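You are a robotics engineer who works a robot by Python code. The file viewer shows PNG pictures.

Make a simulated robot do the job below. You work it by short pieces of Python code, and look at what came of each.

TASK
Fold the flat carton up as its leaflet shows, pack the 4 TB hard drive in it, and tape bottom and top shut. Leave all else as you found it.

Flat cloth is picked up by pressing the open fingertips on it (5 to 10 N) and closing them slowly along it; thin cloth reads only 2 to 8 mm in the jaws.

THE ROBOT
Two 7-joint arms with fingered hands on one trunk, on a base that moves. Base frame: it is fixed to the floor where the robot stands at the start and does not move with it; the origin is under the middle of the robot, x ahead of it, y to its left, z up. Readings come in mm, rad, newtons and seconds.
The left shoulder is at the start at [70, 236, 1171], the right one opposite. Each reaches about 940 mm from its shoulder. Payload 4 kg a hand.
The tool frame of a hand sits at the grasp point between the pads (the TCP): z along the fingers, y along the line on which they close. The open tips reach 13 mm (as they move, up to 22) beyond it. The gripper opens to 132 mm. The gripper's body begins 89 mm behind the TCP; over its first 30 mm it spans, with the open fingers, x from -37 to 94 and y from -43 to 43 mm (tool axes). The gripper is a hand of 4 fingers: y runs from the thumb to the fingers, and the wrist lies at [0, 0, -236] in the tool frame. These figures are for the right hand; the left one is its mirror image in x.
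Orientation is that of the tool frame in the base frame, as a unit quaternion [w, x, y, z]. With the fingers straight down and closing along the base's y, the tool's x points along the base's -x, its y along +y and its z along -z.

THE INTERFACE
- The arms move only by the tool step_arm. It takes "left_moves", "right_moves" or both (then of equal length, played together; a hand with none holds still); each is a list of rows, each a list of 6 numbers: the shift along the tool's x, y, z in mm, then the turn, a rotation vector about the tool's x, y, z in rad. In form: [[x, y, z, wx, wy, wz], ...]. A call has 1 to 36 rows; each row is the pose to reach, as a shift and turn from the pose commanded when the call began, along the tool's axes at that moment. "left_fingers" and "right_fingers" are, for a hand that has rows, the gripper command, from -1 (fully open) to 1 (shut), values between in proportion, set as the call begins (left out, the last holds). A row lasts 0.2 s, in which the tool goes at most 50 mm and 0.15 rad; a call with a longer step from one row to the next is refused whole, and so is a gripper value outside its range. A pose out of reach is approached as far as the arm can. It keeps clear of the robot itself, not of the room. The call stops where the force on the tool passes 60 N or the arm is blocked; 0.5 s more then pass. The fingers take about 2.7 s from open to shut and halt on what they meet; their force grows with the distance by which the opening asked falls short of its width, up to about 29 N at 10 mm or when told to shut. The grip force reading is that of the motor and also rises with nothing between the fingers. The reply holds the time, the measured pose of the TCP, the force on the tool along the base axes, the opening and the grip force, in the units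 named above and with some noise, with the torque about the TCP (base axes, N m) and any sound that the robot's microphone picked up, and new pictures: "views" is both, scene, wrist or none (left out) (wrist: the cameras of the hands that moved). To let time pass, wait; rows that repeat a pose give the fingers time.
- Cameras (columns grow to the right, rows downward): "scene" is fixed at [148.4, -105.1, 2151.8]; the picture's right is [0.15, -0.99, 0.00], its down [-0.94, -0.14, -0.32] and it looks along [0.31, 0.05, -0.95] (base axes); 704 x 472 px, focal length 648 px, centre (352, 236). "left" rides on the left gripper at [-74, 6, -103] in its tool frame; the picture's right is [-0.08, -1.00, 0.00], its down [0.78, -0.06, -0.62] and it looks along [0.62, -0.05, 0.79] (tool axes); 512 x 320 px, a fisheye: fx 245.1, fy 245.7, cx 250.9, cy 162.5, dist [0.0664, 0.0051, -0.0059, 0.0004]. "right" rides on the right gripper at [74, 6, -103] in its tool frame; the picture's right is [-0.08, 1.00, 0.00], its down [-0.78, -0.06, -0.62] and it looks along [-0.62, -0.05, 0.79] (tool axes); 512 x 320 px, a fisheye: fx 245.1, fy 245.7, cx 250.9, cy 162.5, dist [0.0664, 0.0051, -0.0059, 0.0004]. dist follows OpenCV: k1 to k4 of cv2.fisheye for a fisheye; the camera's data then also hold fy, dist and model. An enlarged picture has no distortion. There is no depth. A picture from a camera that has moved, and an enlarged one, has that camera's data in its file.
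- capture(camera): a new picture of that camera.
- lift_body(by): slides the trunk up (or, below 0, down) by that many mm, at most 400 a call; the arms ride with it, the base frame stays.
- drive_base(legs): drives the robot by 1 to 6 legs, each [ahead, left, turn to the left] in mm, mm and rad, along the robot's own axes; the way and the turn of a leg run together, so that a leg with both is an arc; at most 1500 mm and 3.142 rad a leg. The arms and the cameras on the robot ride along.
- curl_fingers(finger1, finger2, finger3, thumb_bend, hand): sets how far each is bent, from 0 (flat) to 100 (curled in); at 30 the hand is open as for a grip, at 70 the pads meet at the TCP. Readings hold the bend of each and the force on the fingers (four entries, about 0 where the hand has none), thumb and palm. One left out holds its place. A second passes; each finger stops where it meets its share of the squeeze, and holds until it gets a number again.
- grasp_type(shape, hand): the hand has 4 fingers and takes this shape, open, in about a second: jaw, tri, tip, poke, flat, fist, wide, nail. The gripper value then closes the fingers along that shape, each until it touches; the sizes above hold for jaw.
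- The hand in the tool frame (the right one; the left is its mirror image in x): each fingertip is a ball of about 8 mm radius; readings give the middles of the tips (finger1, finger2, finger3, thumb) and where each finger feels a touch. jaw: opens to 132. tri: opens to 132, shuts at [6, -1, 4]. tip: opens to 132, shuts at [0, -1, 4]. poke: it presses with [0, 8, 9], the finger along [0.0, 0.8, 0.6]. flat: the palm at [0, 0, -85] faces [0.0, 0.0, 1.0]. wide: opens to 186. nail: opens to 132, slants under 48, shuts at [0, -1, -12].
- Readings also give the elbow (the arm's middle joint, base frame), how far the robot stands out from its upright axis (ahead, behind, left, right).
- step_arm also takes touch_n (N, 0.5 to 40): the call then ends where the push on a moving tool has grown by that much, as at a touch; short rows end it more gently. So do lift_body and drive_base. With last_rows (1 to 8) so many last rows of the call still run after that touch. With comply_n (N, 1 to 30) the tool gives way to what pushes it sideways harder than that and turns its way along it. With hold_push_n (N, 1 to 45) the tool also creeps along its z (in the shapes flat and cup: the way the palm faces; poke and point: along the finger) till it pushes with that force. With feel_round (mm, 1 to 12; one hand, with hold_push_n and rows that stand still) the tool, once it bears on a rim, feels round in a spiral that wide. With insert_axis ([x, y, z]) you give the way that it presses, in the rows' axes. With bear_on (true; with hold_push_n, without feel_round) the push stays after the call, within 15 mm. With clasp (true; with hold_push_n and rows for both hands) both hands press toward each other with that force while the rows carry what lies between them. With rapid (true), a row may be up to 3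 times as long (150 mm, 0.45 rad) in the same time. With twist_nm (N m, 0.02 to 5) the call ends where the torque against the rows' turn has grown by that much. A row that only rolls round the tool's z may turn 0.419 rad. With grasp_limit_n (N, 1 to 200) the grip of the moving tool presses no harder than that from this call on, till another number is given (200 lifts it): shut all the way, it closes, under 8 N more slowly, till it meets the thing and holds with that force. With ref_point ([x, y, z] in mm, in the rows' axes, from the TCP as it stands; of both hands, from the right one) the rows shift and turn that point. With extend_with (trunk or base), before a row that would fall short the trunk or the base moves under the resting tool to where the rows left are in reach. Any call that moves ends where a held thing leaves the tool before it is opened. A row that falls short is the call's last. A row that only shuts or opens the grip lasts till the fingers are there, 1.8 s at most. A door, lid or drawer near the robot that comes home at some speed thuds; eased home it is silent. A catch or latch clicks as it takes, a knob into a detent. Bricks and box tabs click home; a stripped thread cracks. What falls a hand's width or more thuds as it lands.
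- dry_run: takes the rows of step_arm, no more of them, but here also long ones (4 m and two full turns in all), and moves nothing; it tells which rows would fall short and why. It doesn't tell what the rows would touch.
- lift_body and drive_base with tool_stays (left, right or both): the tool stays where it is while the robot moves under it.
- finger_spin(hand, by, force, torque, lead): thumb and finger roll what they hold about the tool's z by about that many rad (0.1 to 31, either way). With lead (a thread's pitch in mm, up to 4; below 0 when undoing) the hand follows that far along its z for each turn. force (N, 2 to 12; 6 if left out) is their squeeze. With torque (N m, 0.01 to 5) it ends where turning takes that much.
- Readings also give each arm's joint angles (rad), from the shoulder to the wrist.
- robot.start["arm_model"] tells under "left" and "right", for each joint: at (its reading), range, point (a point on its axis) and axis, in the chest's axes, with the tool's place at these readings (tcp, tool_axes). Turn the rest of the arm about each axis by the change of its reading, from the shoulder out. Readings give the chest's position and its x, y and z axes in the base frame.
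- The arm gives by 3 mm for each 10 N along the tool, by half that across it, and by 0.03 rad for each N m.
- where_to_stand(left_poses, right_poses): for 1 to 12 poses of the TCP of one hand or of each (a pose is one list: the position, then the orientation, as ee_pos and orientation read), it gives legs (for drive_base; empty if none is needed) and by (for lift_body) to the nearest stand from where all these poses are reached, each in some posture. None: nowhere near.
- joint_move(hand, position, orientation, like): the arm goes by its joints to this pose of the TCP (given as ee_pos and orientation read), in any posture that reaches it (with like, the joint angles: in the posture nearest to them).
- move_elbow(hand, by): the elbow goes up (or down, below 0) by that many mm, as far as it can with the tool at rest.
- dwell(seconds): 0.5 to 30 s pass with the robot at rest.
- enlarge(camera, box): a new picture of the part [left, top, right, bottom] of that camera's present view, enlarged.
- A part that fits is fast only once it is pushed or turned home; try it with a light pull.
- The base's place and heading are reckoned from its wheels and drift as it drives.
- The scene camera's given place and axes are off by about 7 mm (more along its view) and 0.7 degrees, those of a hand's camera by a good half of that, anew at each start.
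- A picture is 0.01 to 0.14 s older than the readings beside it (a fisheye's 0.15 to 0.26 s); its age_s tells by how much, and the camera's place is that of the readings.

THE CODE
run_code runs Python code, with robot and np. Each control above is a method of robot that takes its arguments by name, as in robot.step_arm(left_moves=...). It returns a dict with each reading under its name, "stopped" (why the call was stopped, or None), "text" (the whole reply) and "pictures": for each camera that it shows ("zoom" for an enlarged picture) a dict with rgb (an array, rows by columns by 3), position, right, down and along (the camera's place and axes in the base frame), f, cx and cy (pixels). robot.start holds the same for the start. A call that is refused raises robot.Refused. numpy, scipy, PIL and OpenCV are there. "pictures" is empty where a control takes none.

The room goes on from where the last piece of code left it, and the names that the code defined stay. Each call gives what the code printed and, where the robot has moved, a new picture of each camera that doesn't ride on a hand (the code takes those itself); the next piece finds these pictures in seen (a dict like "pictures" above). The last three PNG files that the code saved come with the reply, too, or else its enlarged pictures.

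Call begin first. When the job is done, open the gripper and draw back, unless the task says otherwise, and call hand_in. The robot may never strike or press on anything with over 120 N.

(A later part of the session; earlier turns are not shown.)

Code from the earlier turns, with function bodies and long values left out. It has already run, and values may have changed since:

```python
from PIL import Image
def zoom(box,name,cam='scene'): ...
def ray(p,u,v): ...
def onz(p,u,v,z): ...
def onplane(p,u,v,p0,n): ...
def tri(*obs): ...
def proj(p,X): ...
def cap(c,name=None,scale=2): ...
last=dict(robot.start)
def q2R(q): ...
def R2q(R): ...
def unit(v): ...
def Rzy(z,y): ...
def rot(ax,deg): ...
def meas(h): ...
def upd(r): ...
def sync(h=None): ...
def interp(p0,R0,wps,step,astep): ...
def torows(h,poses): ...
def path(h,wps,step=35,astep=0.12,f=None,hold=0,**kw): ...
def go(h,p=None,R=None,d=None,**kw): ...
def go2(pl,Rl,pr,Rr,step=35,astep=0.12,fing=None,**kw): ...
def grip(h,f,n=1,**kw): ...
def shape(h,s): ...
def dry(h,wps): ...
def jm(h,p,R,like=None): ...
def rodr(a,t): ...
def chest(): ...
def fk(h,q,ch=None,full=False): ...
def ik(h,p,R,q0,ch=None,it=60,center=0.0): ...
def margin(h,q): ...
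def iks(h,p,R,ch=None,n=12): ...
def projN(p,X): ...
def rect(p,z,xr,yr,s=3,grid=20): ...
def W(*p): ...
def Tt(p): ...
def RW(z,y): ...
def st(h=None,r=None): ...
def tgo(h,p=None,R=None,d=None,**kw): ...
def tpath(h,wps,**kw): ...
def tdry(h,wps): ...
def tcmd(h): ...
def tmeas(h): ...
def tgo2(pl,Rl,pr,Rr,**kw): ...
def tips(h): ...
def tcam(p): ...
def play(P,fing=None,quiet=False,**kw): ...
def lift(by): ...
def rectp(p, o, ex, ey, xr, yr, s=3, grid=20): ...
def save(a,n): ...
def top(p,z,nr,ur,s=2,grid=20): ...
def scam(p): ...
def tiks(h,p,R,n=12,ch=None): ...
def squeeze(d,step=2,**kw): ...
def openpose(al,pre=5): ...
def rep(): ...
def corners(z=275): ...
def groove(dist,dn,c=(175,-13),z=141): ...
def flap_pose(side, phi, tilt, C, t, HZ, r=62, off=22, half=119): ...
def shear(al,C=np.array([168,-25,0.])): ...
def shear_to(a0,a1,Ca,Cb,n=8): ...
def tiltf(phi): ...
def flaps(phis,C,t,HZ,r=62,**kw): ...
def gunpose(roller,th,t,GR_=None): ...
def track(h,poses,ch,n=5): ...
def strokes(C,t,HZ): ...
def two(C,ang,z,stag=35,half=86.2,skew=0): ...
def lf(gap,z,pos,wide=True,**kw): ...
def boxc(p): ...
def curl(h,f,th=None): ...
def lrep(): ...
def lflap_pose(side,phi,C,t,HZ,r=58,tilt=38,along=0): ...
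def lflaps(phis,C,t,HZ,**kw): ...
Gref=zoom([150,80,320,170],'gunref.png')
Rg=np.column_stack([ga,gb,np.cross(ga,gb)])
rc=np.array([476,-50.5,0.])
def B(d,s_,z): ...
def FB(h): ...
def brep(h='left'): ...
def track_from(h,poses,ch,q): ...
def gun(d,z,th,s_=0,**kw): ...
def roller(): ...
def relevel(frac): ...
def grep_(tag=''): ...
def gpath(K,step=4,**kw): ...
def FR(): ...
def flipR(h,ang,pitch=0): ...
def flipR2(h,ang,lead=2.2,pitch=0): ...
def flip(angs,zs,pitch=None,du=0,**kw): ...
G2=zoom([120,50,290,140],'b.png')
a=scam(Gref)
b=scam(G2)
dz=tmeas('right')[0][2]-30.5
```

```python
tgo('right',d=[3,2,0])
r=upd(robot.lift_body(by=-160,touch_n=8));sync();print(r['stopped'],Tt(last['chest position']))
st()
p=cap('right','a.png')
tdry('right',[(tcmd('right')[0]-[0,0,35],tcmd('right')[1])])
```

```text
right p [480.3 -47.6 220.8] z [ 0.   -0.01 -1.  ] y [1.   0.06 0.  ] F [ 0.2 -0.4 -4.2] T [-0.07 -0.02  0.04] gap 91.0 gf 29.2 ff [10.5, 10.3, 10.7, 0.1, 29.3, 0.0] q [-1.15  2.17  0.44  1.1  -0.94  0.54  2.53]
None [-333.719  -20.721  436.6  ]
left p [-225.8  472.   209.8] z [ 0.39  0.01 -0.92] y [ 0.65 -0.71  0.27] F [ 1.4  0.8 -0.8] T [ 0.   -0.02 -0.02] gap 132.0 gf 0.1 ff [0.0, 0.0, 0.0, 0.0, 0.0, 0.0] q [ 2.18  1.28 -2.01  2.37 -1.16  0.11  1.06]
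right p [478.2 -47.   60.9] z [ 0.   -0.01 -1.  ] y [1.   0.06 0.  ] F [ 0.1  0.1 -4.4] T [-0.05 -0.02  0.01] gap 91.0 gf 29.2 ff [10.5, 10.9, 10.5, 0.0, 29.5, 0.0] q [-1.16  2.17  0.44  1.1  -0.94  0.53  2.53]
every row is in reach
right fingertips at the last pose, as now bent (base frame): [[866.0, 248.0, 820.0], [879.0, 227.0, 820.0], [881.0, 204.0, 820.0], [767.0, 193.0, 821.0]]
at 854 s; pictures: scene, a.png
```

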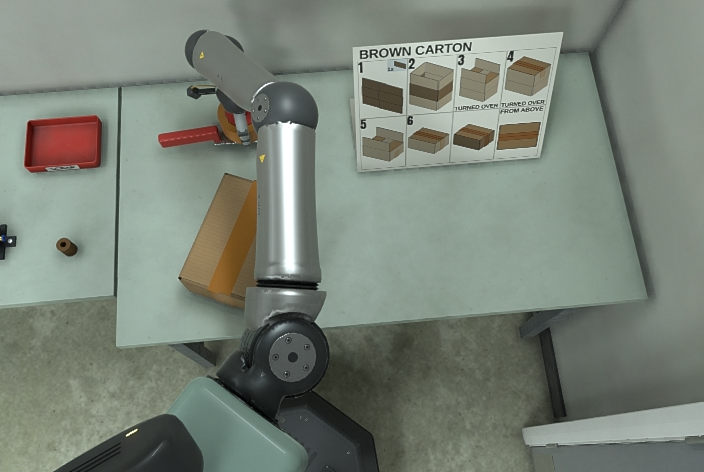

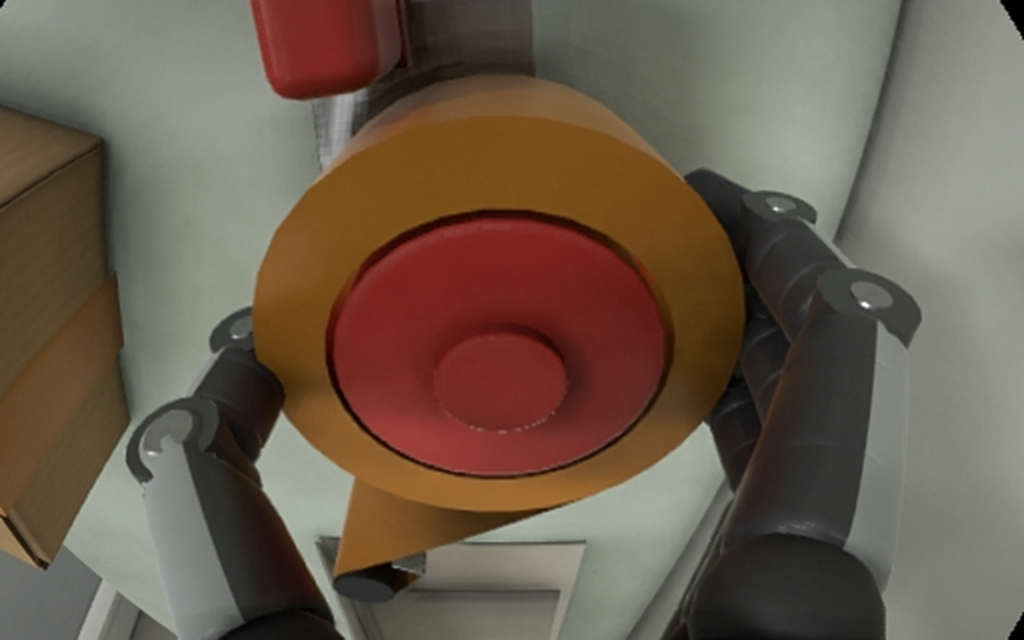

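```python
z1=zoom([0,110,90,290],'a.png','right')
tgo('right',d=[0,0,-20],step=7)
r=tgo('right',d=[0,0,-16],step=1.5,touch_n=5)
st()
```

```text
right p [478.6 -46.   41.1] z [-0.   -0.01 -1.  ] y [ 1.    0.06 -0.  ] F [ 0.3  0.2 -4.2] T [-0.07 -0.03  0.03] gap 91.0 gf 29.4 ff [10.5, 10.9, 10.3, 0.1, 29.3, 0.0] q [-1.18  2.22  0.33  1.11 -0.79  0.58  2.63]
  ! right err 5.9 0.007
  >> stopped in row 11 (right hand): the force on the tool changed by as much as was asked; the commanded pose now lies on the row's line, as far along as the tool got
right p [479.2 -46.2  30.7] z [ 0. -0. -1.] y [1.   0.06 0.  ] F [-0.7  0.1 -2.8] T [ 0.05 -0.03  0.02] gap 91.0 gf 29.4 ff [10.4, 11.0, 10.5, 0.1, 29.3, 0.2] q [-1.13  2.3   0.11  1.15 -0.55  0.65  2.81]
left p [-225.9  472.1  209.7] z [ 0.39  0.01 -0.92] y [ 0.65 -0.71  0.27] F [-1.3  0.7 -0.1] T [-0.03  0.04 -0.02] gap 132.0 gf 0.2 ff [0.0, 0.0, 0.0, 0.0, 0.0, 0.0] q [ 2.18  1.28 -2.    2.37 -1.17  0.12  1.06]
right p [479.2 -46.2  30.7] z [ 0. -0. -1.] y [1.   0.06 0.  ] F [-0.7  0.1 -2.8] T [ 0.05 -0.03  0.02] gap 91.0 gf 29.4 ff [10.4, 11.0, 10.5, 0.1, 29.3, 0.2] q [-1.13  2.3   0.11  1.15 -0.55  0.65  2.81]
at 858 s; pictures: scene, a.png
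```

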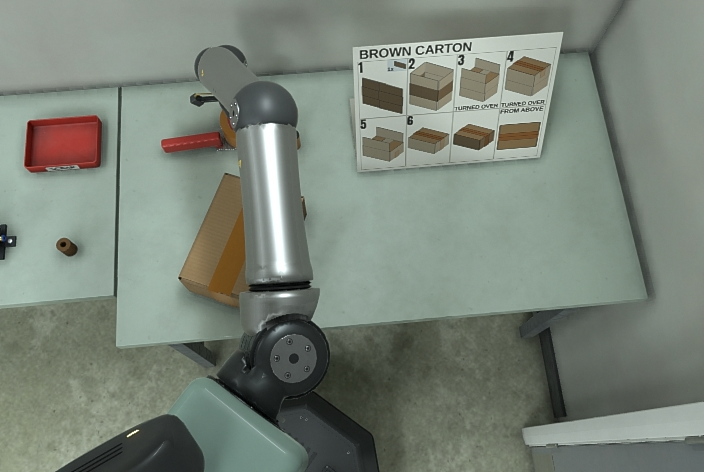

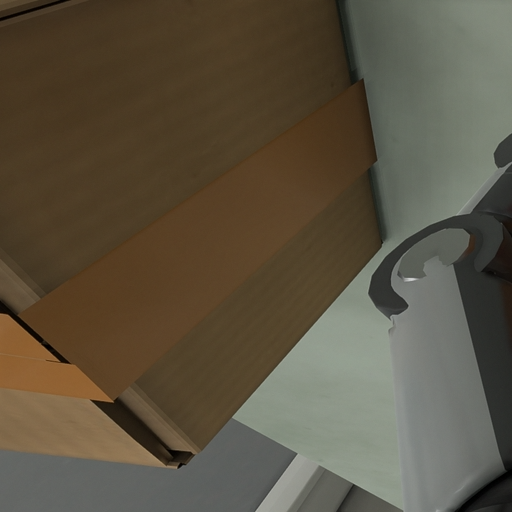

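```python
sync('right')
tgo('right',d=[0,0,-1.2],step=0.6)
grip('right',0.0,n=3)
grip('right',-0.55,n=3)
grip('right',-1,n=4)
st()
r=upd(robot.lift_body(by=60,touch_n=6));sync();print(r['stopped'],Tt(last['chest position']))
st()
p=cap('right','a.png')
```

```text
right p [479.1 -46.4  30.6] z [ 0. -0. -1.] y [1.   0.06 0.  ] F [ 1.3  1.  -2.6] T [ 0.09 -0.04 -0.01] gap 91.0 gf 29.1 ff [10.4, 10.9, 10.4, 0.0, 29.5, 0.1] q [-1.14  2.3   0.11  1.15 -0.55  0.65  2.81]
right p [479.1 -46.6  30.6] z [ 0. -0. -1.] y [1.   0.06 0.  ] F [-0.4  1.1 -3.3] T [ 0.09 -0.02  0.05] gap 91.0 gf 29.0 ff [10.5, 11.0, 10.3, 0.1, 29.6, 0.0] q [-1.14  2.3   0.11  1.15 -0.55  0.65  2.81]
right p [479.  -47.3  29.4] z [ 0. -0. -1.] y [1.   0.06 0.  ] F [-0.6  1.2  1.3] T [ 0.   -0.02  0.02] gap 102.2 gf 0.1 ff [0.1, 0.5, 0.0, 0.0, 1.2, 0.0] q [-1.14  2.3   0.12  1.14 -0.55  0.65  2.81]
right p [478.6 -47.2  29.3] z [ 0. -0. -1.] y [1.   0.06 0.  ] F [0.4 0.4 0.7] T [0.02 0.01 0.01] gap 132.1 gf 0.0 ff [0.0, 0.0, 0.1, 0.0, 0.0, 0.0] q [-1.14  2.3   0.12  1.15 -0.55  0.65  2.81]
left p [-226.2  471.   211.8] z [ 0.39  0.01 -0.92] y [ 0.65 -0.71  0.27] F [-0.4 -0.1 -0.2] T [ 0.04  0.   -0.02] gap 132.0 gf 0.0 ff [0.1, 0.0, 0.0, 0.0, 0.1, 0.0] q [ 2.18  1.28 -2.    2.37 -1.17  0.12  1.06]
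right p [478.6 -47.2  29.3] z [ 0. -0. -1.] y [1.   0.06 0.  ] F [0.4 0.4 0.7] T [0.02 0.01 0.01] gap 132.1 gf 0.0 ff [0.0, 0.0, 0.1, 0.0, 0.0, 0.0] q [-1.14  2.3   0.12  1.15 -0.55  0.65  2.81]
None [-334.76   -21.596  491.4  ]
left p [-226.2  471.9  271.3] z [ 0.39  0.01 -0.92] y [ 0.65 -0.71  0.27] F [-0.4  0.1 -0.3] T [ 0.   -0.02 -0.03] gap 132.0 gf 0.0 ff [0.0, 0.1, 0.1, 0.1, 0.0, 0.1] q [ 2.2   1.28 -2.02  2.37 -1.16  0.12  1.06]
right p [478.  -46.3  90.1] z [ 0. -0. -1.] y [1.   0.06 0.  ] F [ 0.3 -0.2  0.3] T [-0.01  0.03  0.02] gap 132.1 gf 0.1 ff [0.1, 0.1, 0.0, 0.0, 0.0, 0.0] q [-1.14  2.29  0.13  1.14 -0.56  0.65  2.79]
at 868 s; pictures: scene, a.png
```

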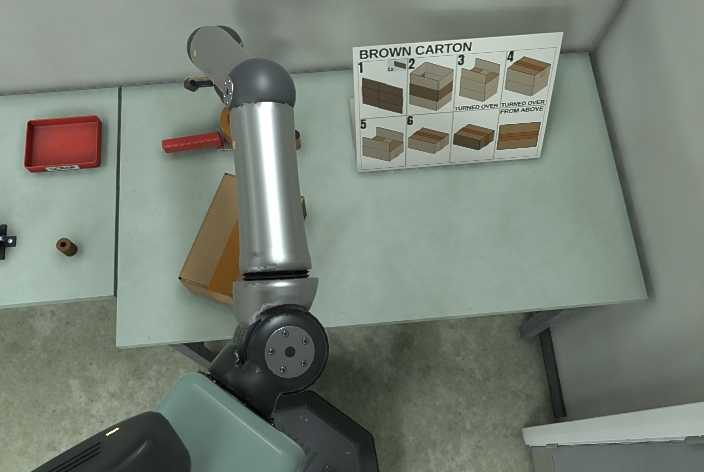

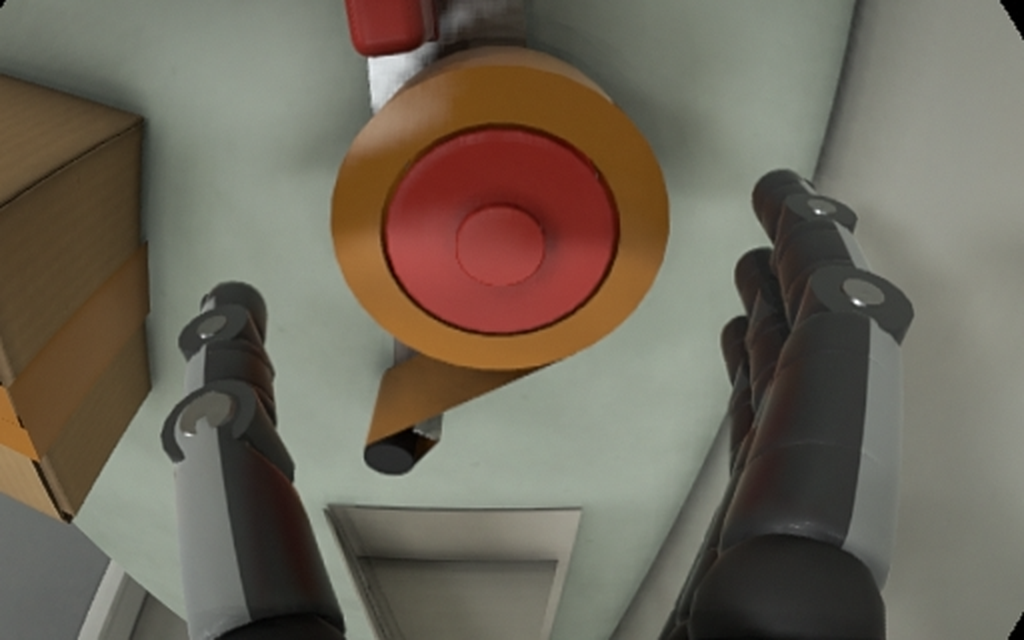

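```python
lift(130)
st()
wb=[(np.array([380,-20,340.]),Rg),(np.array([115,240,380.]),Rzy([0.03,0.17,-0.98],[0.05,0.98,0.17]))]
tdry('right',wb)
```

```text
chest [-334.  -20.  623.]
left p [-226.5  472.2  400.2] z [ 0.39  0.01 -0.92] y [ 0.65 -0.71  0.27] F [-0.3 -0.3  0. ] T [ 0.01 -0.01 -0.01] gap 132.0 gf 0.0 ff [0.0, 0.0, 0.0, 0.1, 0.0, 0.1] q [ 2.18  1.28 -2.    2.37 -1.17  0.12  1.06]
right p [480.5 -46.4 217.8] z [ 0. -0. -1.] y [1.   0.06 0.  ] F [0.5 0.4 0. ] T [-0.01  0.   -0.04] gap 132.1 gf 0.1 ff [0.1, 0.0, 0.0, 0.0, 0.0, 0.1] q [-1.15  2.29  0.13  1.14 -0.56  0.65  2.79]
every row is in reach
right fingertips at the last pose, as now bent (base frame): [[364.0, 469.0, 1189.0], [387.0, 473.0, 1189.0], [409.0, 477.0, 1190.0], [415.0, 328.0, 1164.0]]
at 870 s; pictures: scene
```

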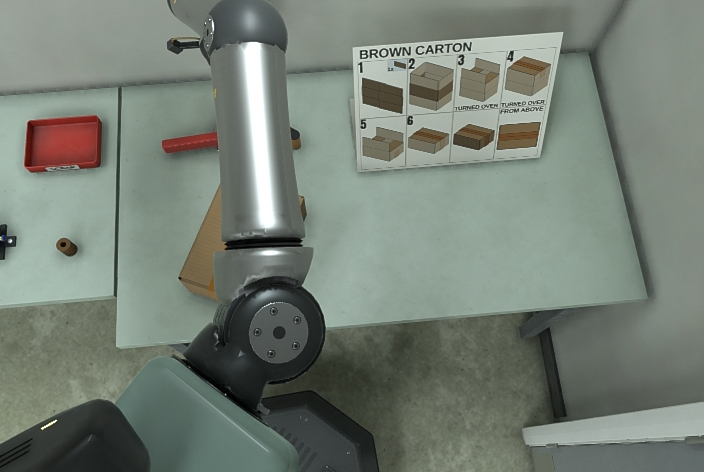

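```python
tpath('right',wb,step=30,astep=0.1)
print(Tt(last['right_elbow']),Tt(last['left_elbow']))
r=upd(robot.drive_base(legs=[[0,0,-0.838],[-80,0,0]]));sync()
print(r['stopped'],last['robot x, y, heading'],Tt(last['chest position']))
st()
tdry('right',[(np.array([20,-330,390.]),Rzy([0.15,0.1,-1],[0.77,0.64,0]))])
```

```text
! right err 4.6 0.005
right p [116.3 238.9 384.3] z [ 0.03  0.17 -0.98] y [0.05 0.98 0.18] F [-0.5 -0.3  0.8] T [-0.01  0.01  0.01] gap 132.1 gf 0.0 ff [0.0, 0.1, 0.1, 0.1, 0.0, 0.0] q [-0.84  2.52  0.86  2.12 -0.95  0.23  2.31]
[176.937 -75.856 803.3  ] [-635.784  486.273  687.   ]
None [-53.9, 14.8, 0.274] [-421.072  -25.211  622.4  ]
left p [ 13.1 236.1 402.9] z [ 0.28 -0.28 -0.92] y [-0.07 -0.96  0.27] F [ 0.6 -0.8 -0.1] T [-0.03  0.05 -0.01] gap 132.0 gf 0.0 ff [0.1, 0.0, 0.1, 0.0, 0.0, 0.0] q [ 2.18  1.28 -2.    2.37 -1.17  0.12  1.06]
right p [  80.5 -174.5  386. ] z [ 0.15  0.1  -0.98] y [0.75 0.64 0.18] F [-0.7 -0.6  0. ] T [0. 0. 0.] gap 132.1 gf 0.1 ff [0.1, 0.1, 0.0, 0.0, 0.0, 0.1] q [-0.84  2.52  0.86  2.12 -0.95  0.23  2.31]
every row is in reach
right fingertips at the last pose, as now bent (base frame): [[474.0, -100.0, 1195.0], [492.0, -114.0, 1195.0], [511.0, -127.0, 1195.0], [405.0, -233.0, 1170.0]]
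at 879 s; pictures: scene
```

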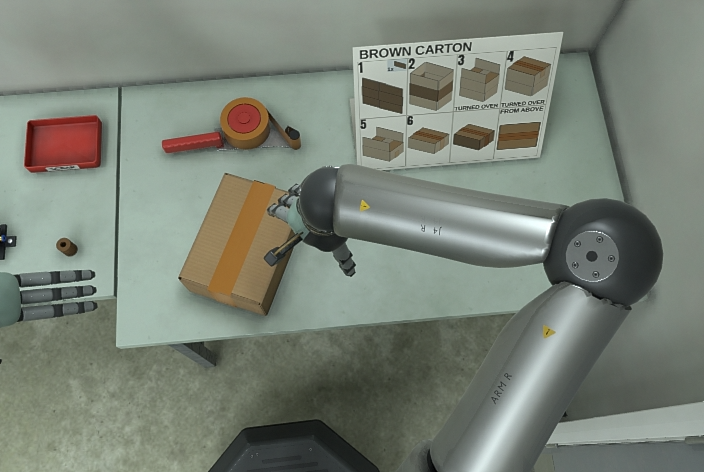

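```python
tpath('right',[(np.array([40,-270,390.]),Rzy([0.15,0.1,-1],[0.77,0.64,0]))],step=25)
print(Tt(last['right_elbow']))
robot.dwell(seconds=3)
p=cap('scene','a.png')
s0=robot.start['pictures']['scene']['rgb']
Image.fromarray(np.vstack([s0,p['rgb']])).resize((1056,1416),Image.LANCZOS).save('a.png')
G3=zoom([150,80,320,170],'b.png')
Image.fromarray(np.vstack([Gref['rgb'],G3['rgb']])).save('b.png')
Bx=zoom([150,165,340,325],'c.png')
```

```text
right p [  40.6 -269.9  390.5] z [ 0.15  0.1  -0.98] y [0.75 0.63 0.18] F [ 0.2 -0.1 -0.3] T [-0.    0.02 -0.04] gap 132.1 gf 0.1 ff [0.0, 0.0, 0.1, 0.0, 0.0, 0.0] q [-0.66  2.22  0.7   2.27 -1.04  0.22  2.14]
[-173.016 -519.83   788.1  ]
at 884 s; pictures: scene, a.png, b.png, c.png
```

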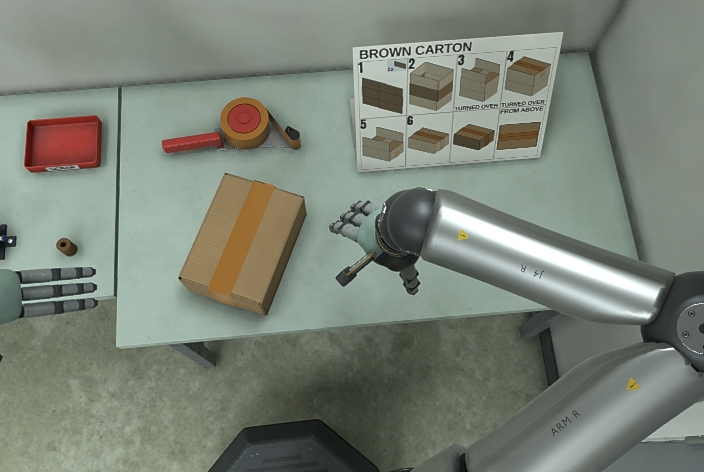

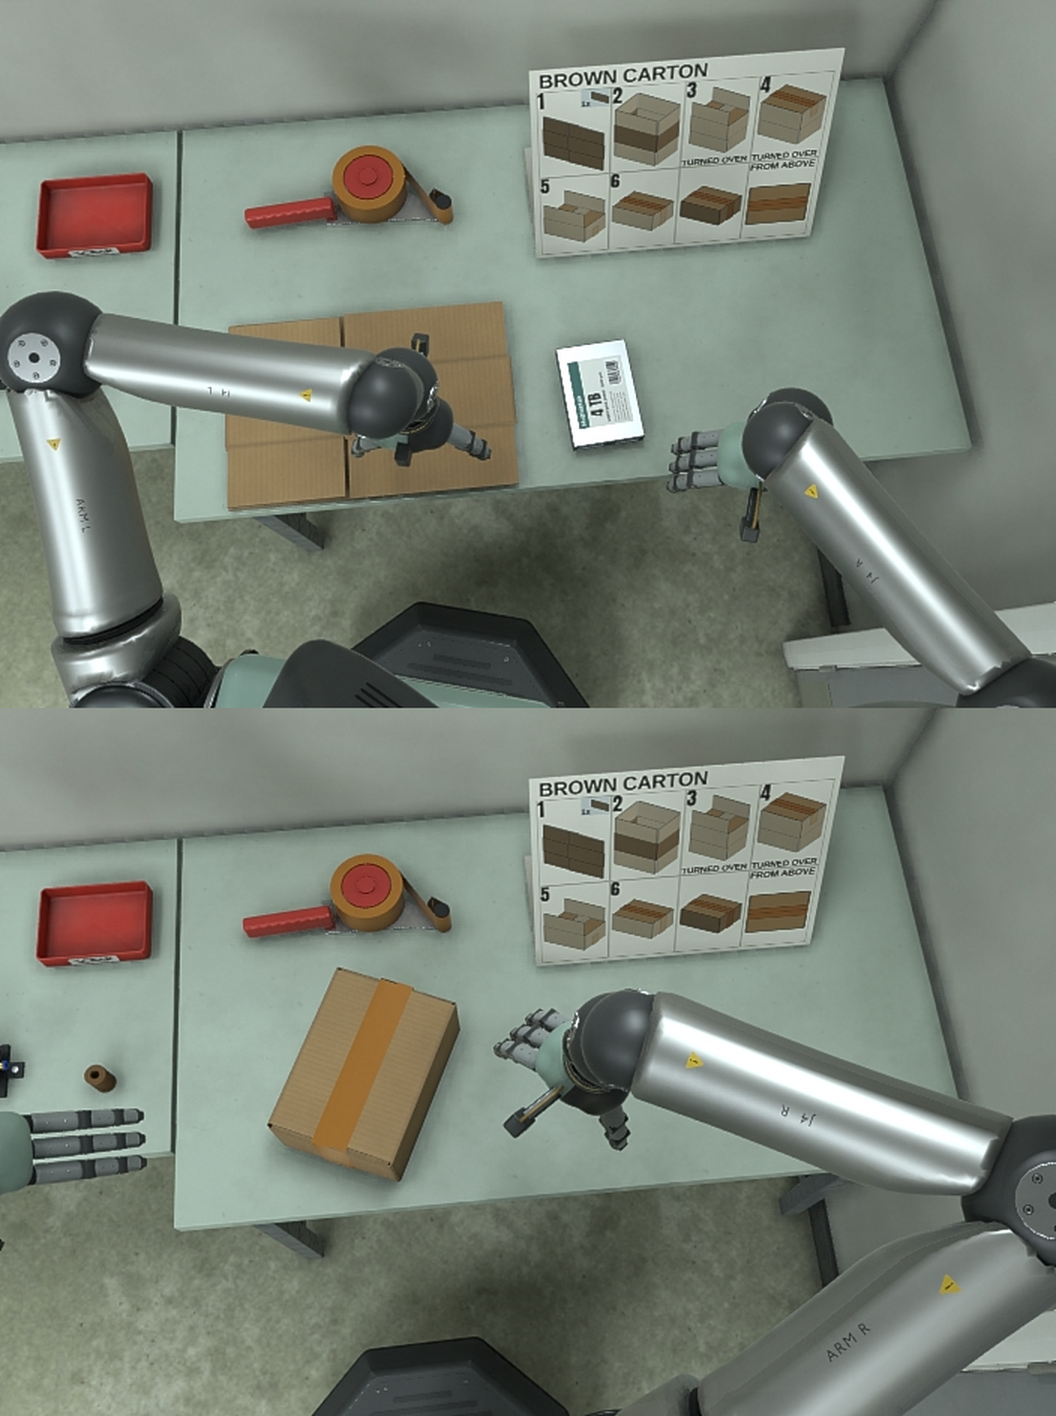

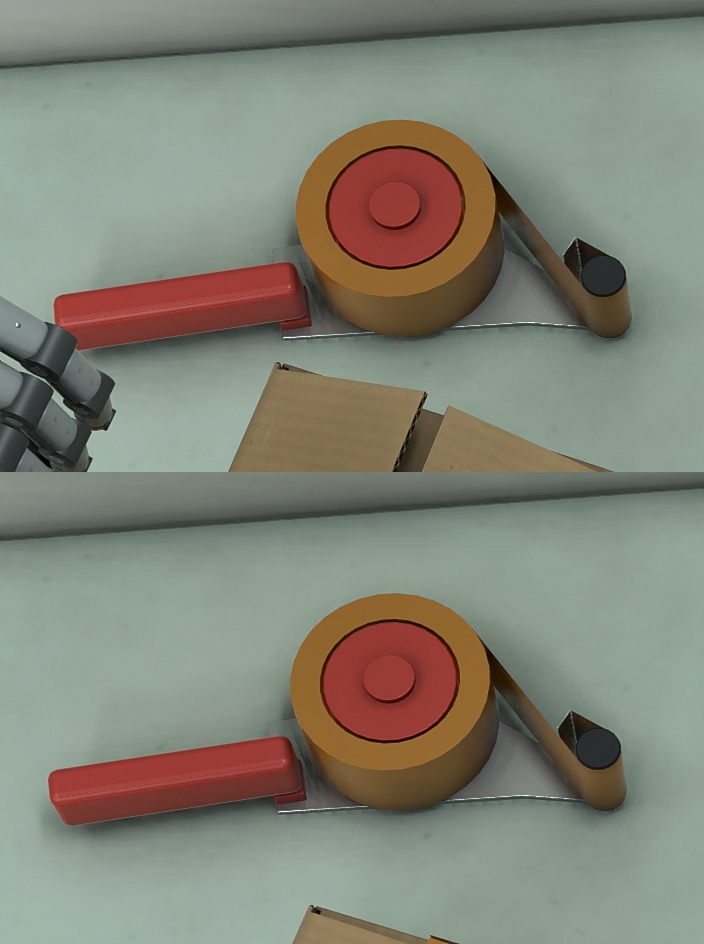

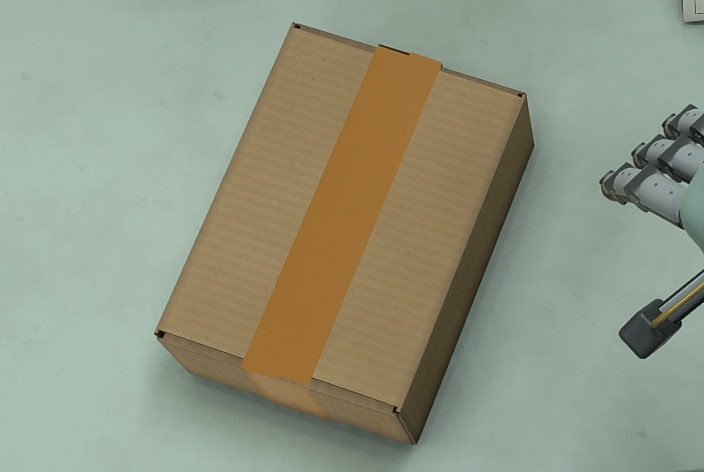

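Request:
hand_in()

```text
Handed in.
```

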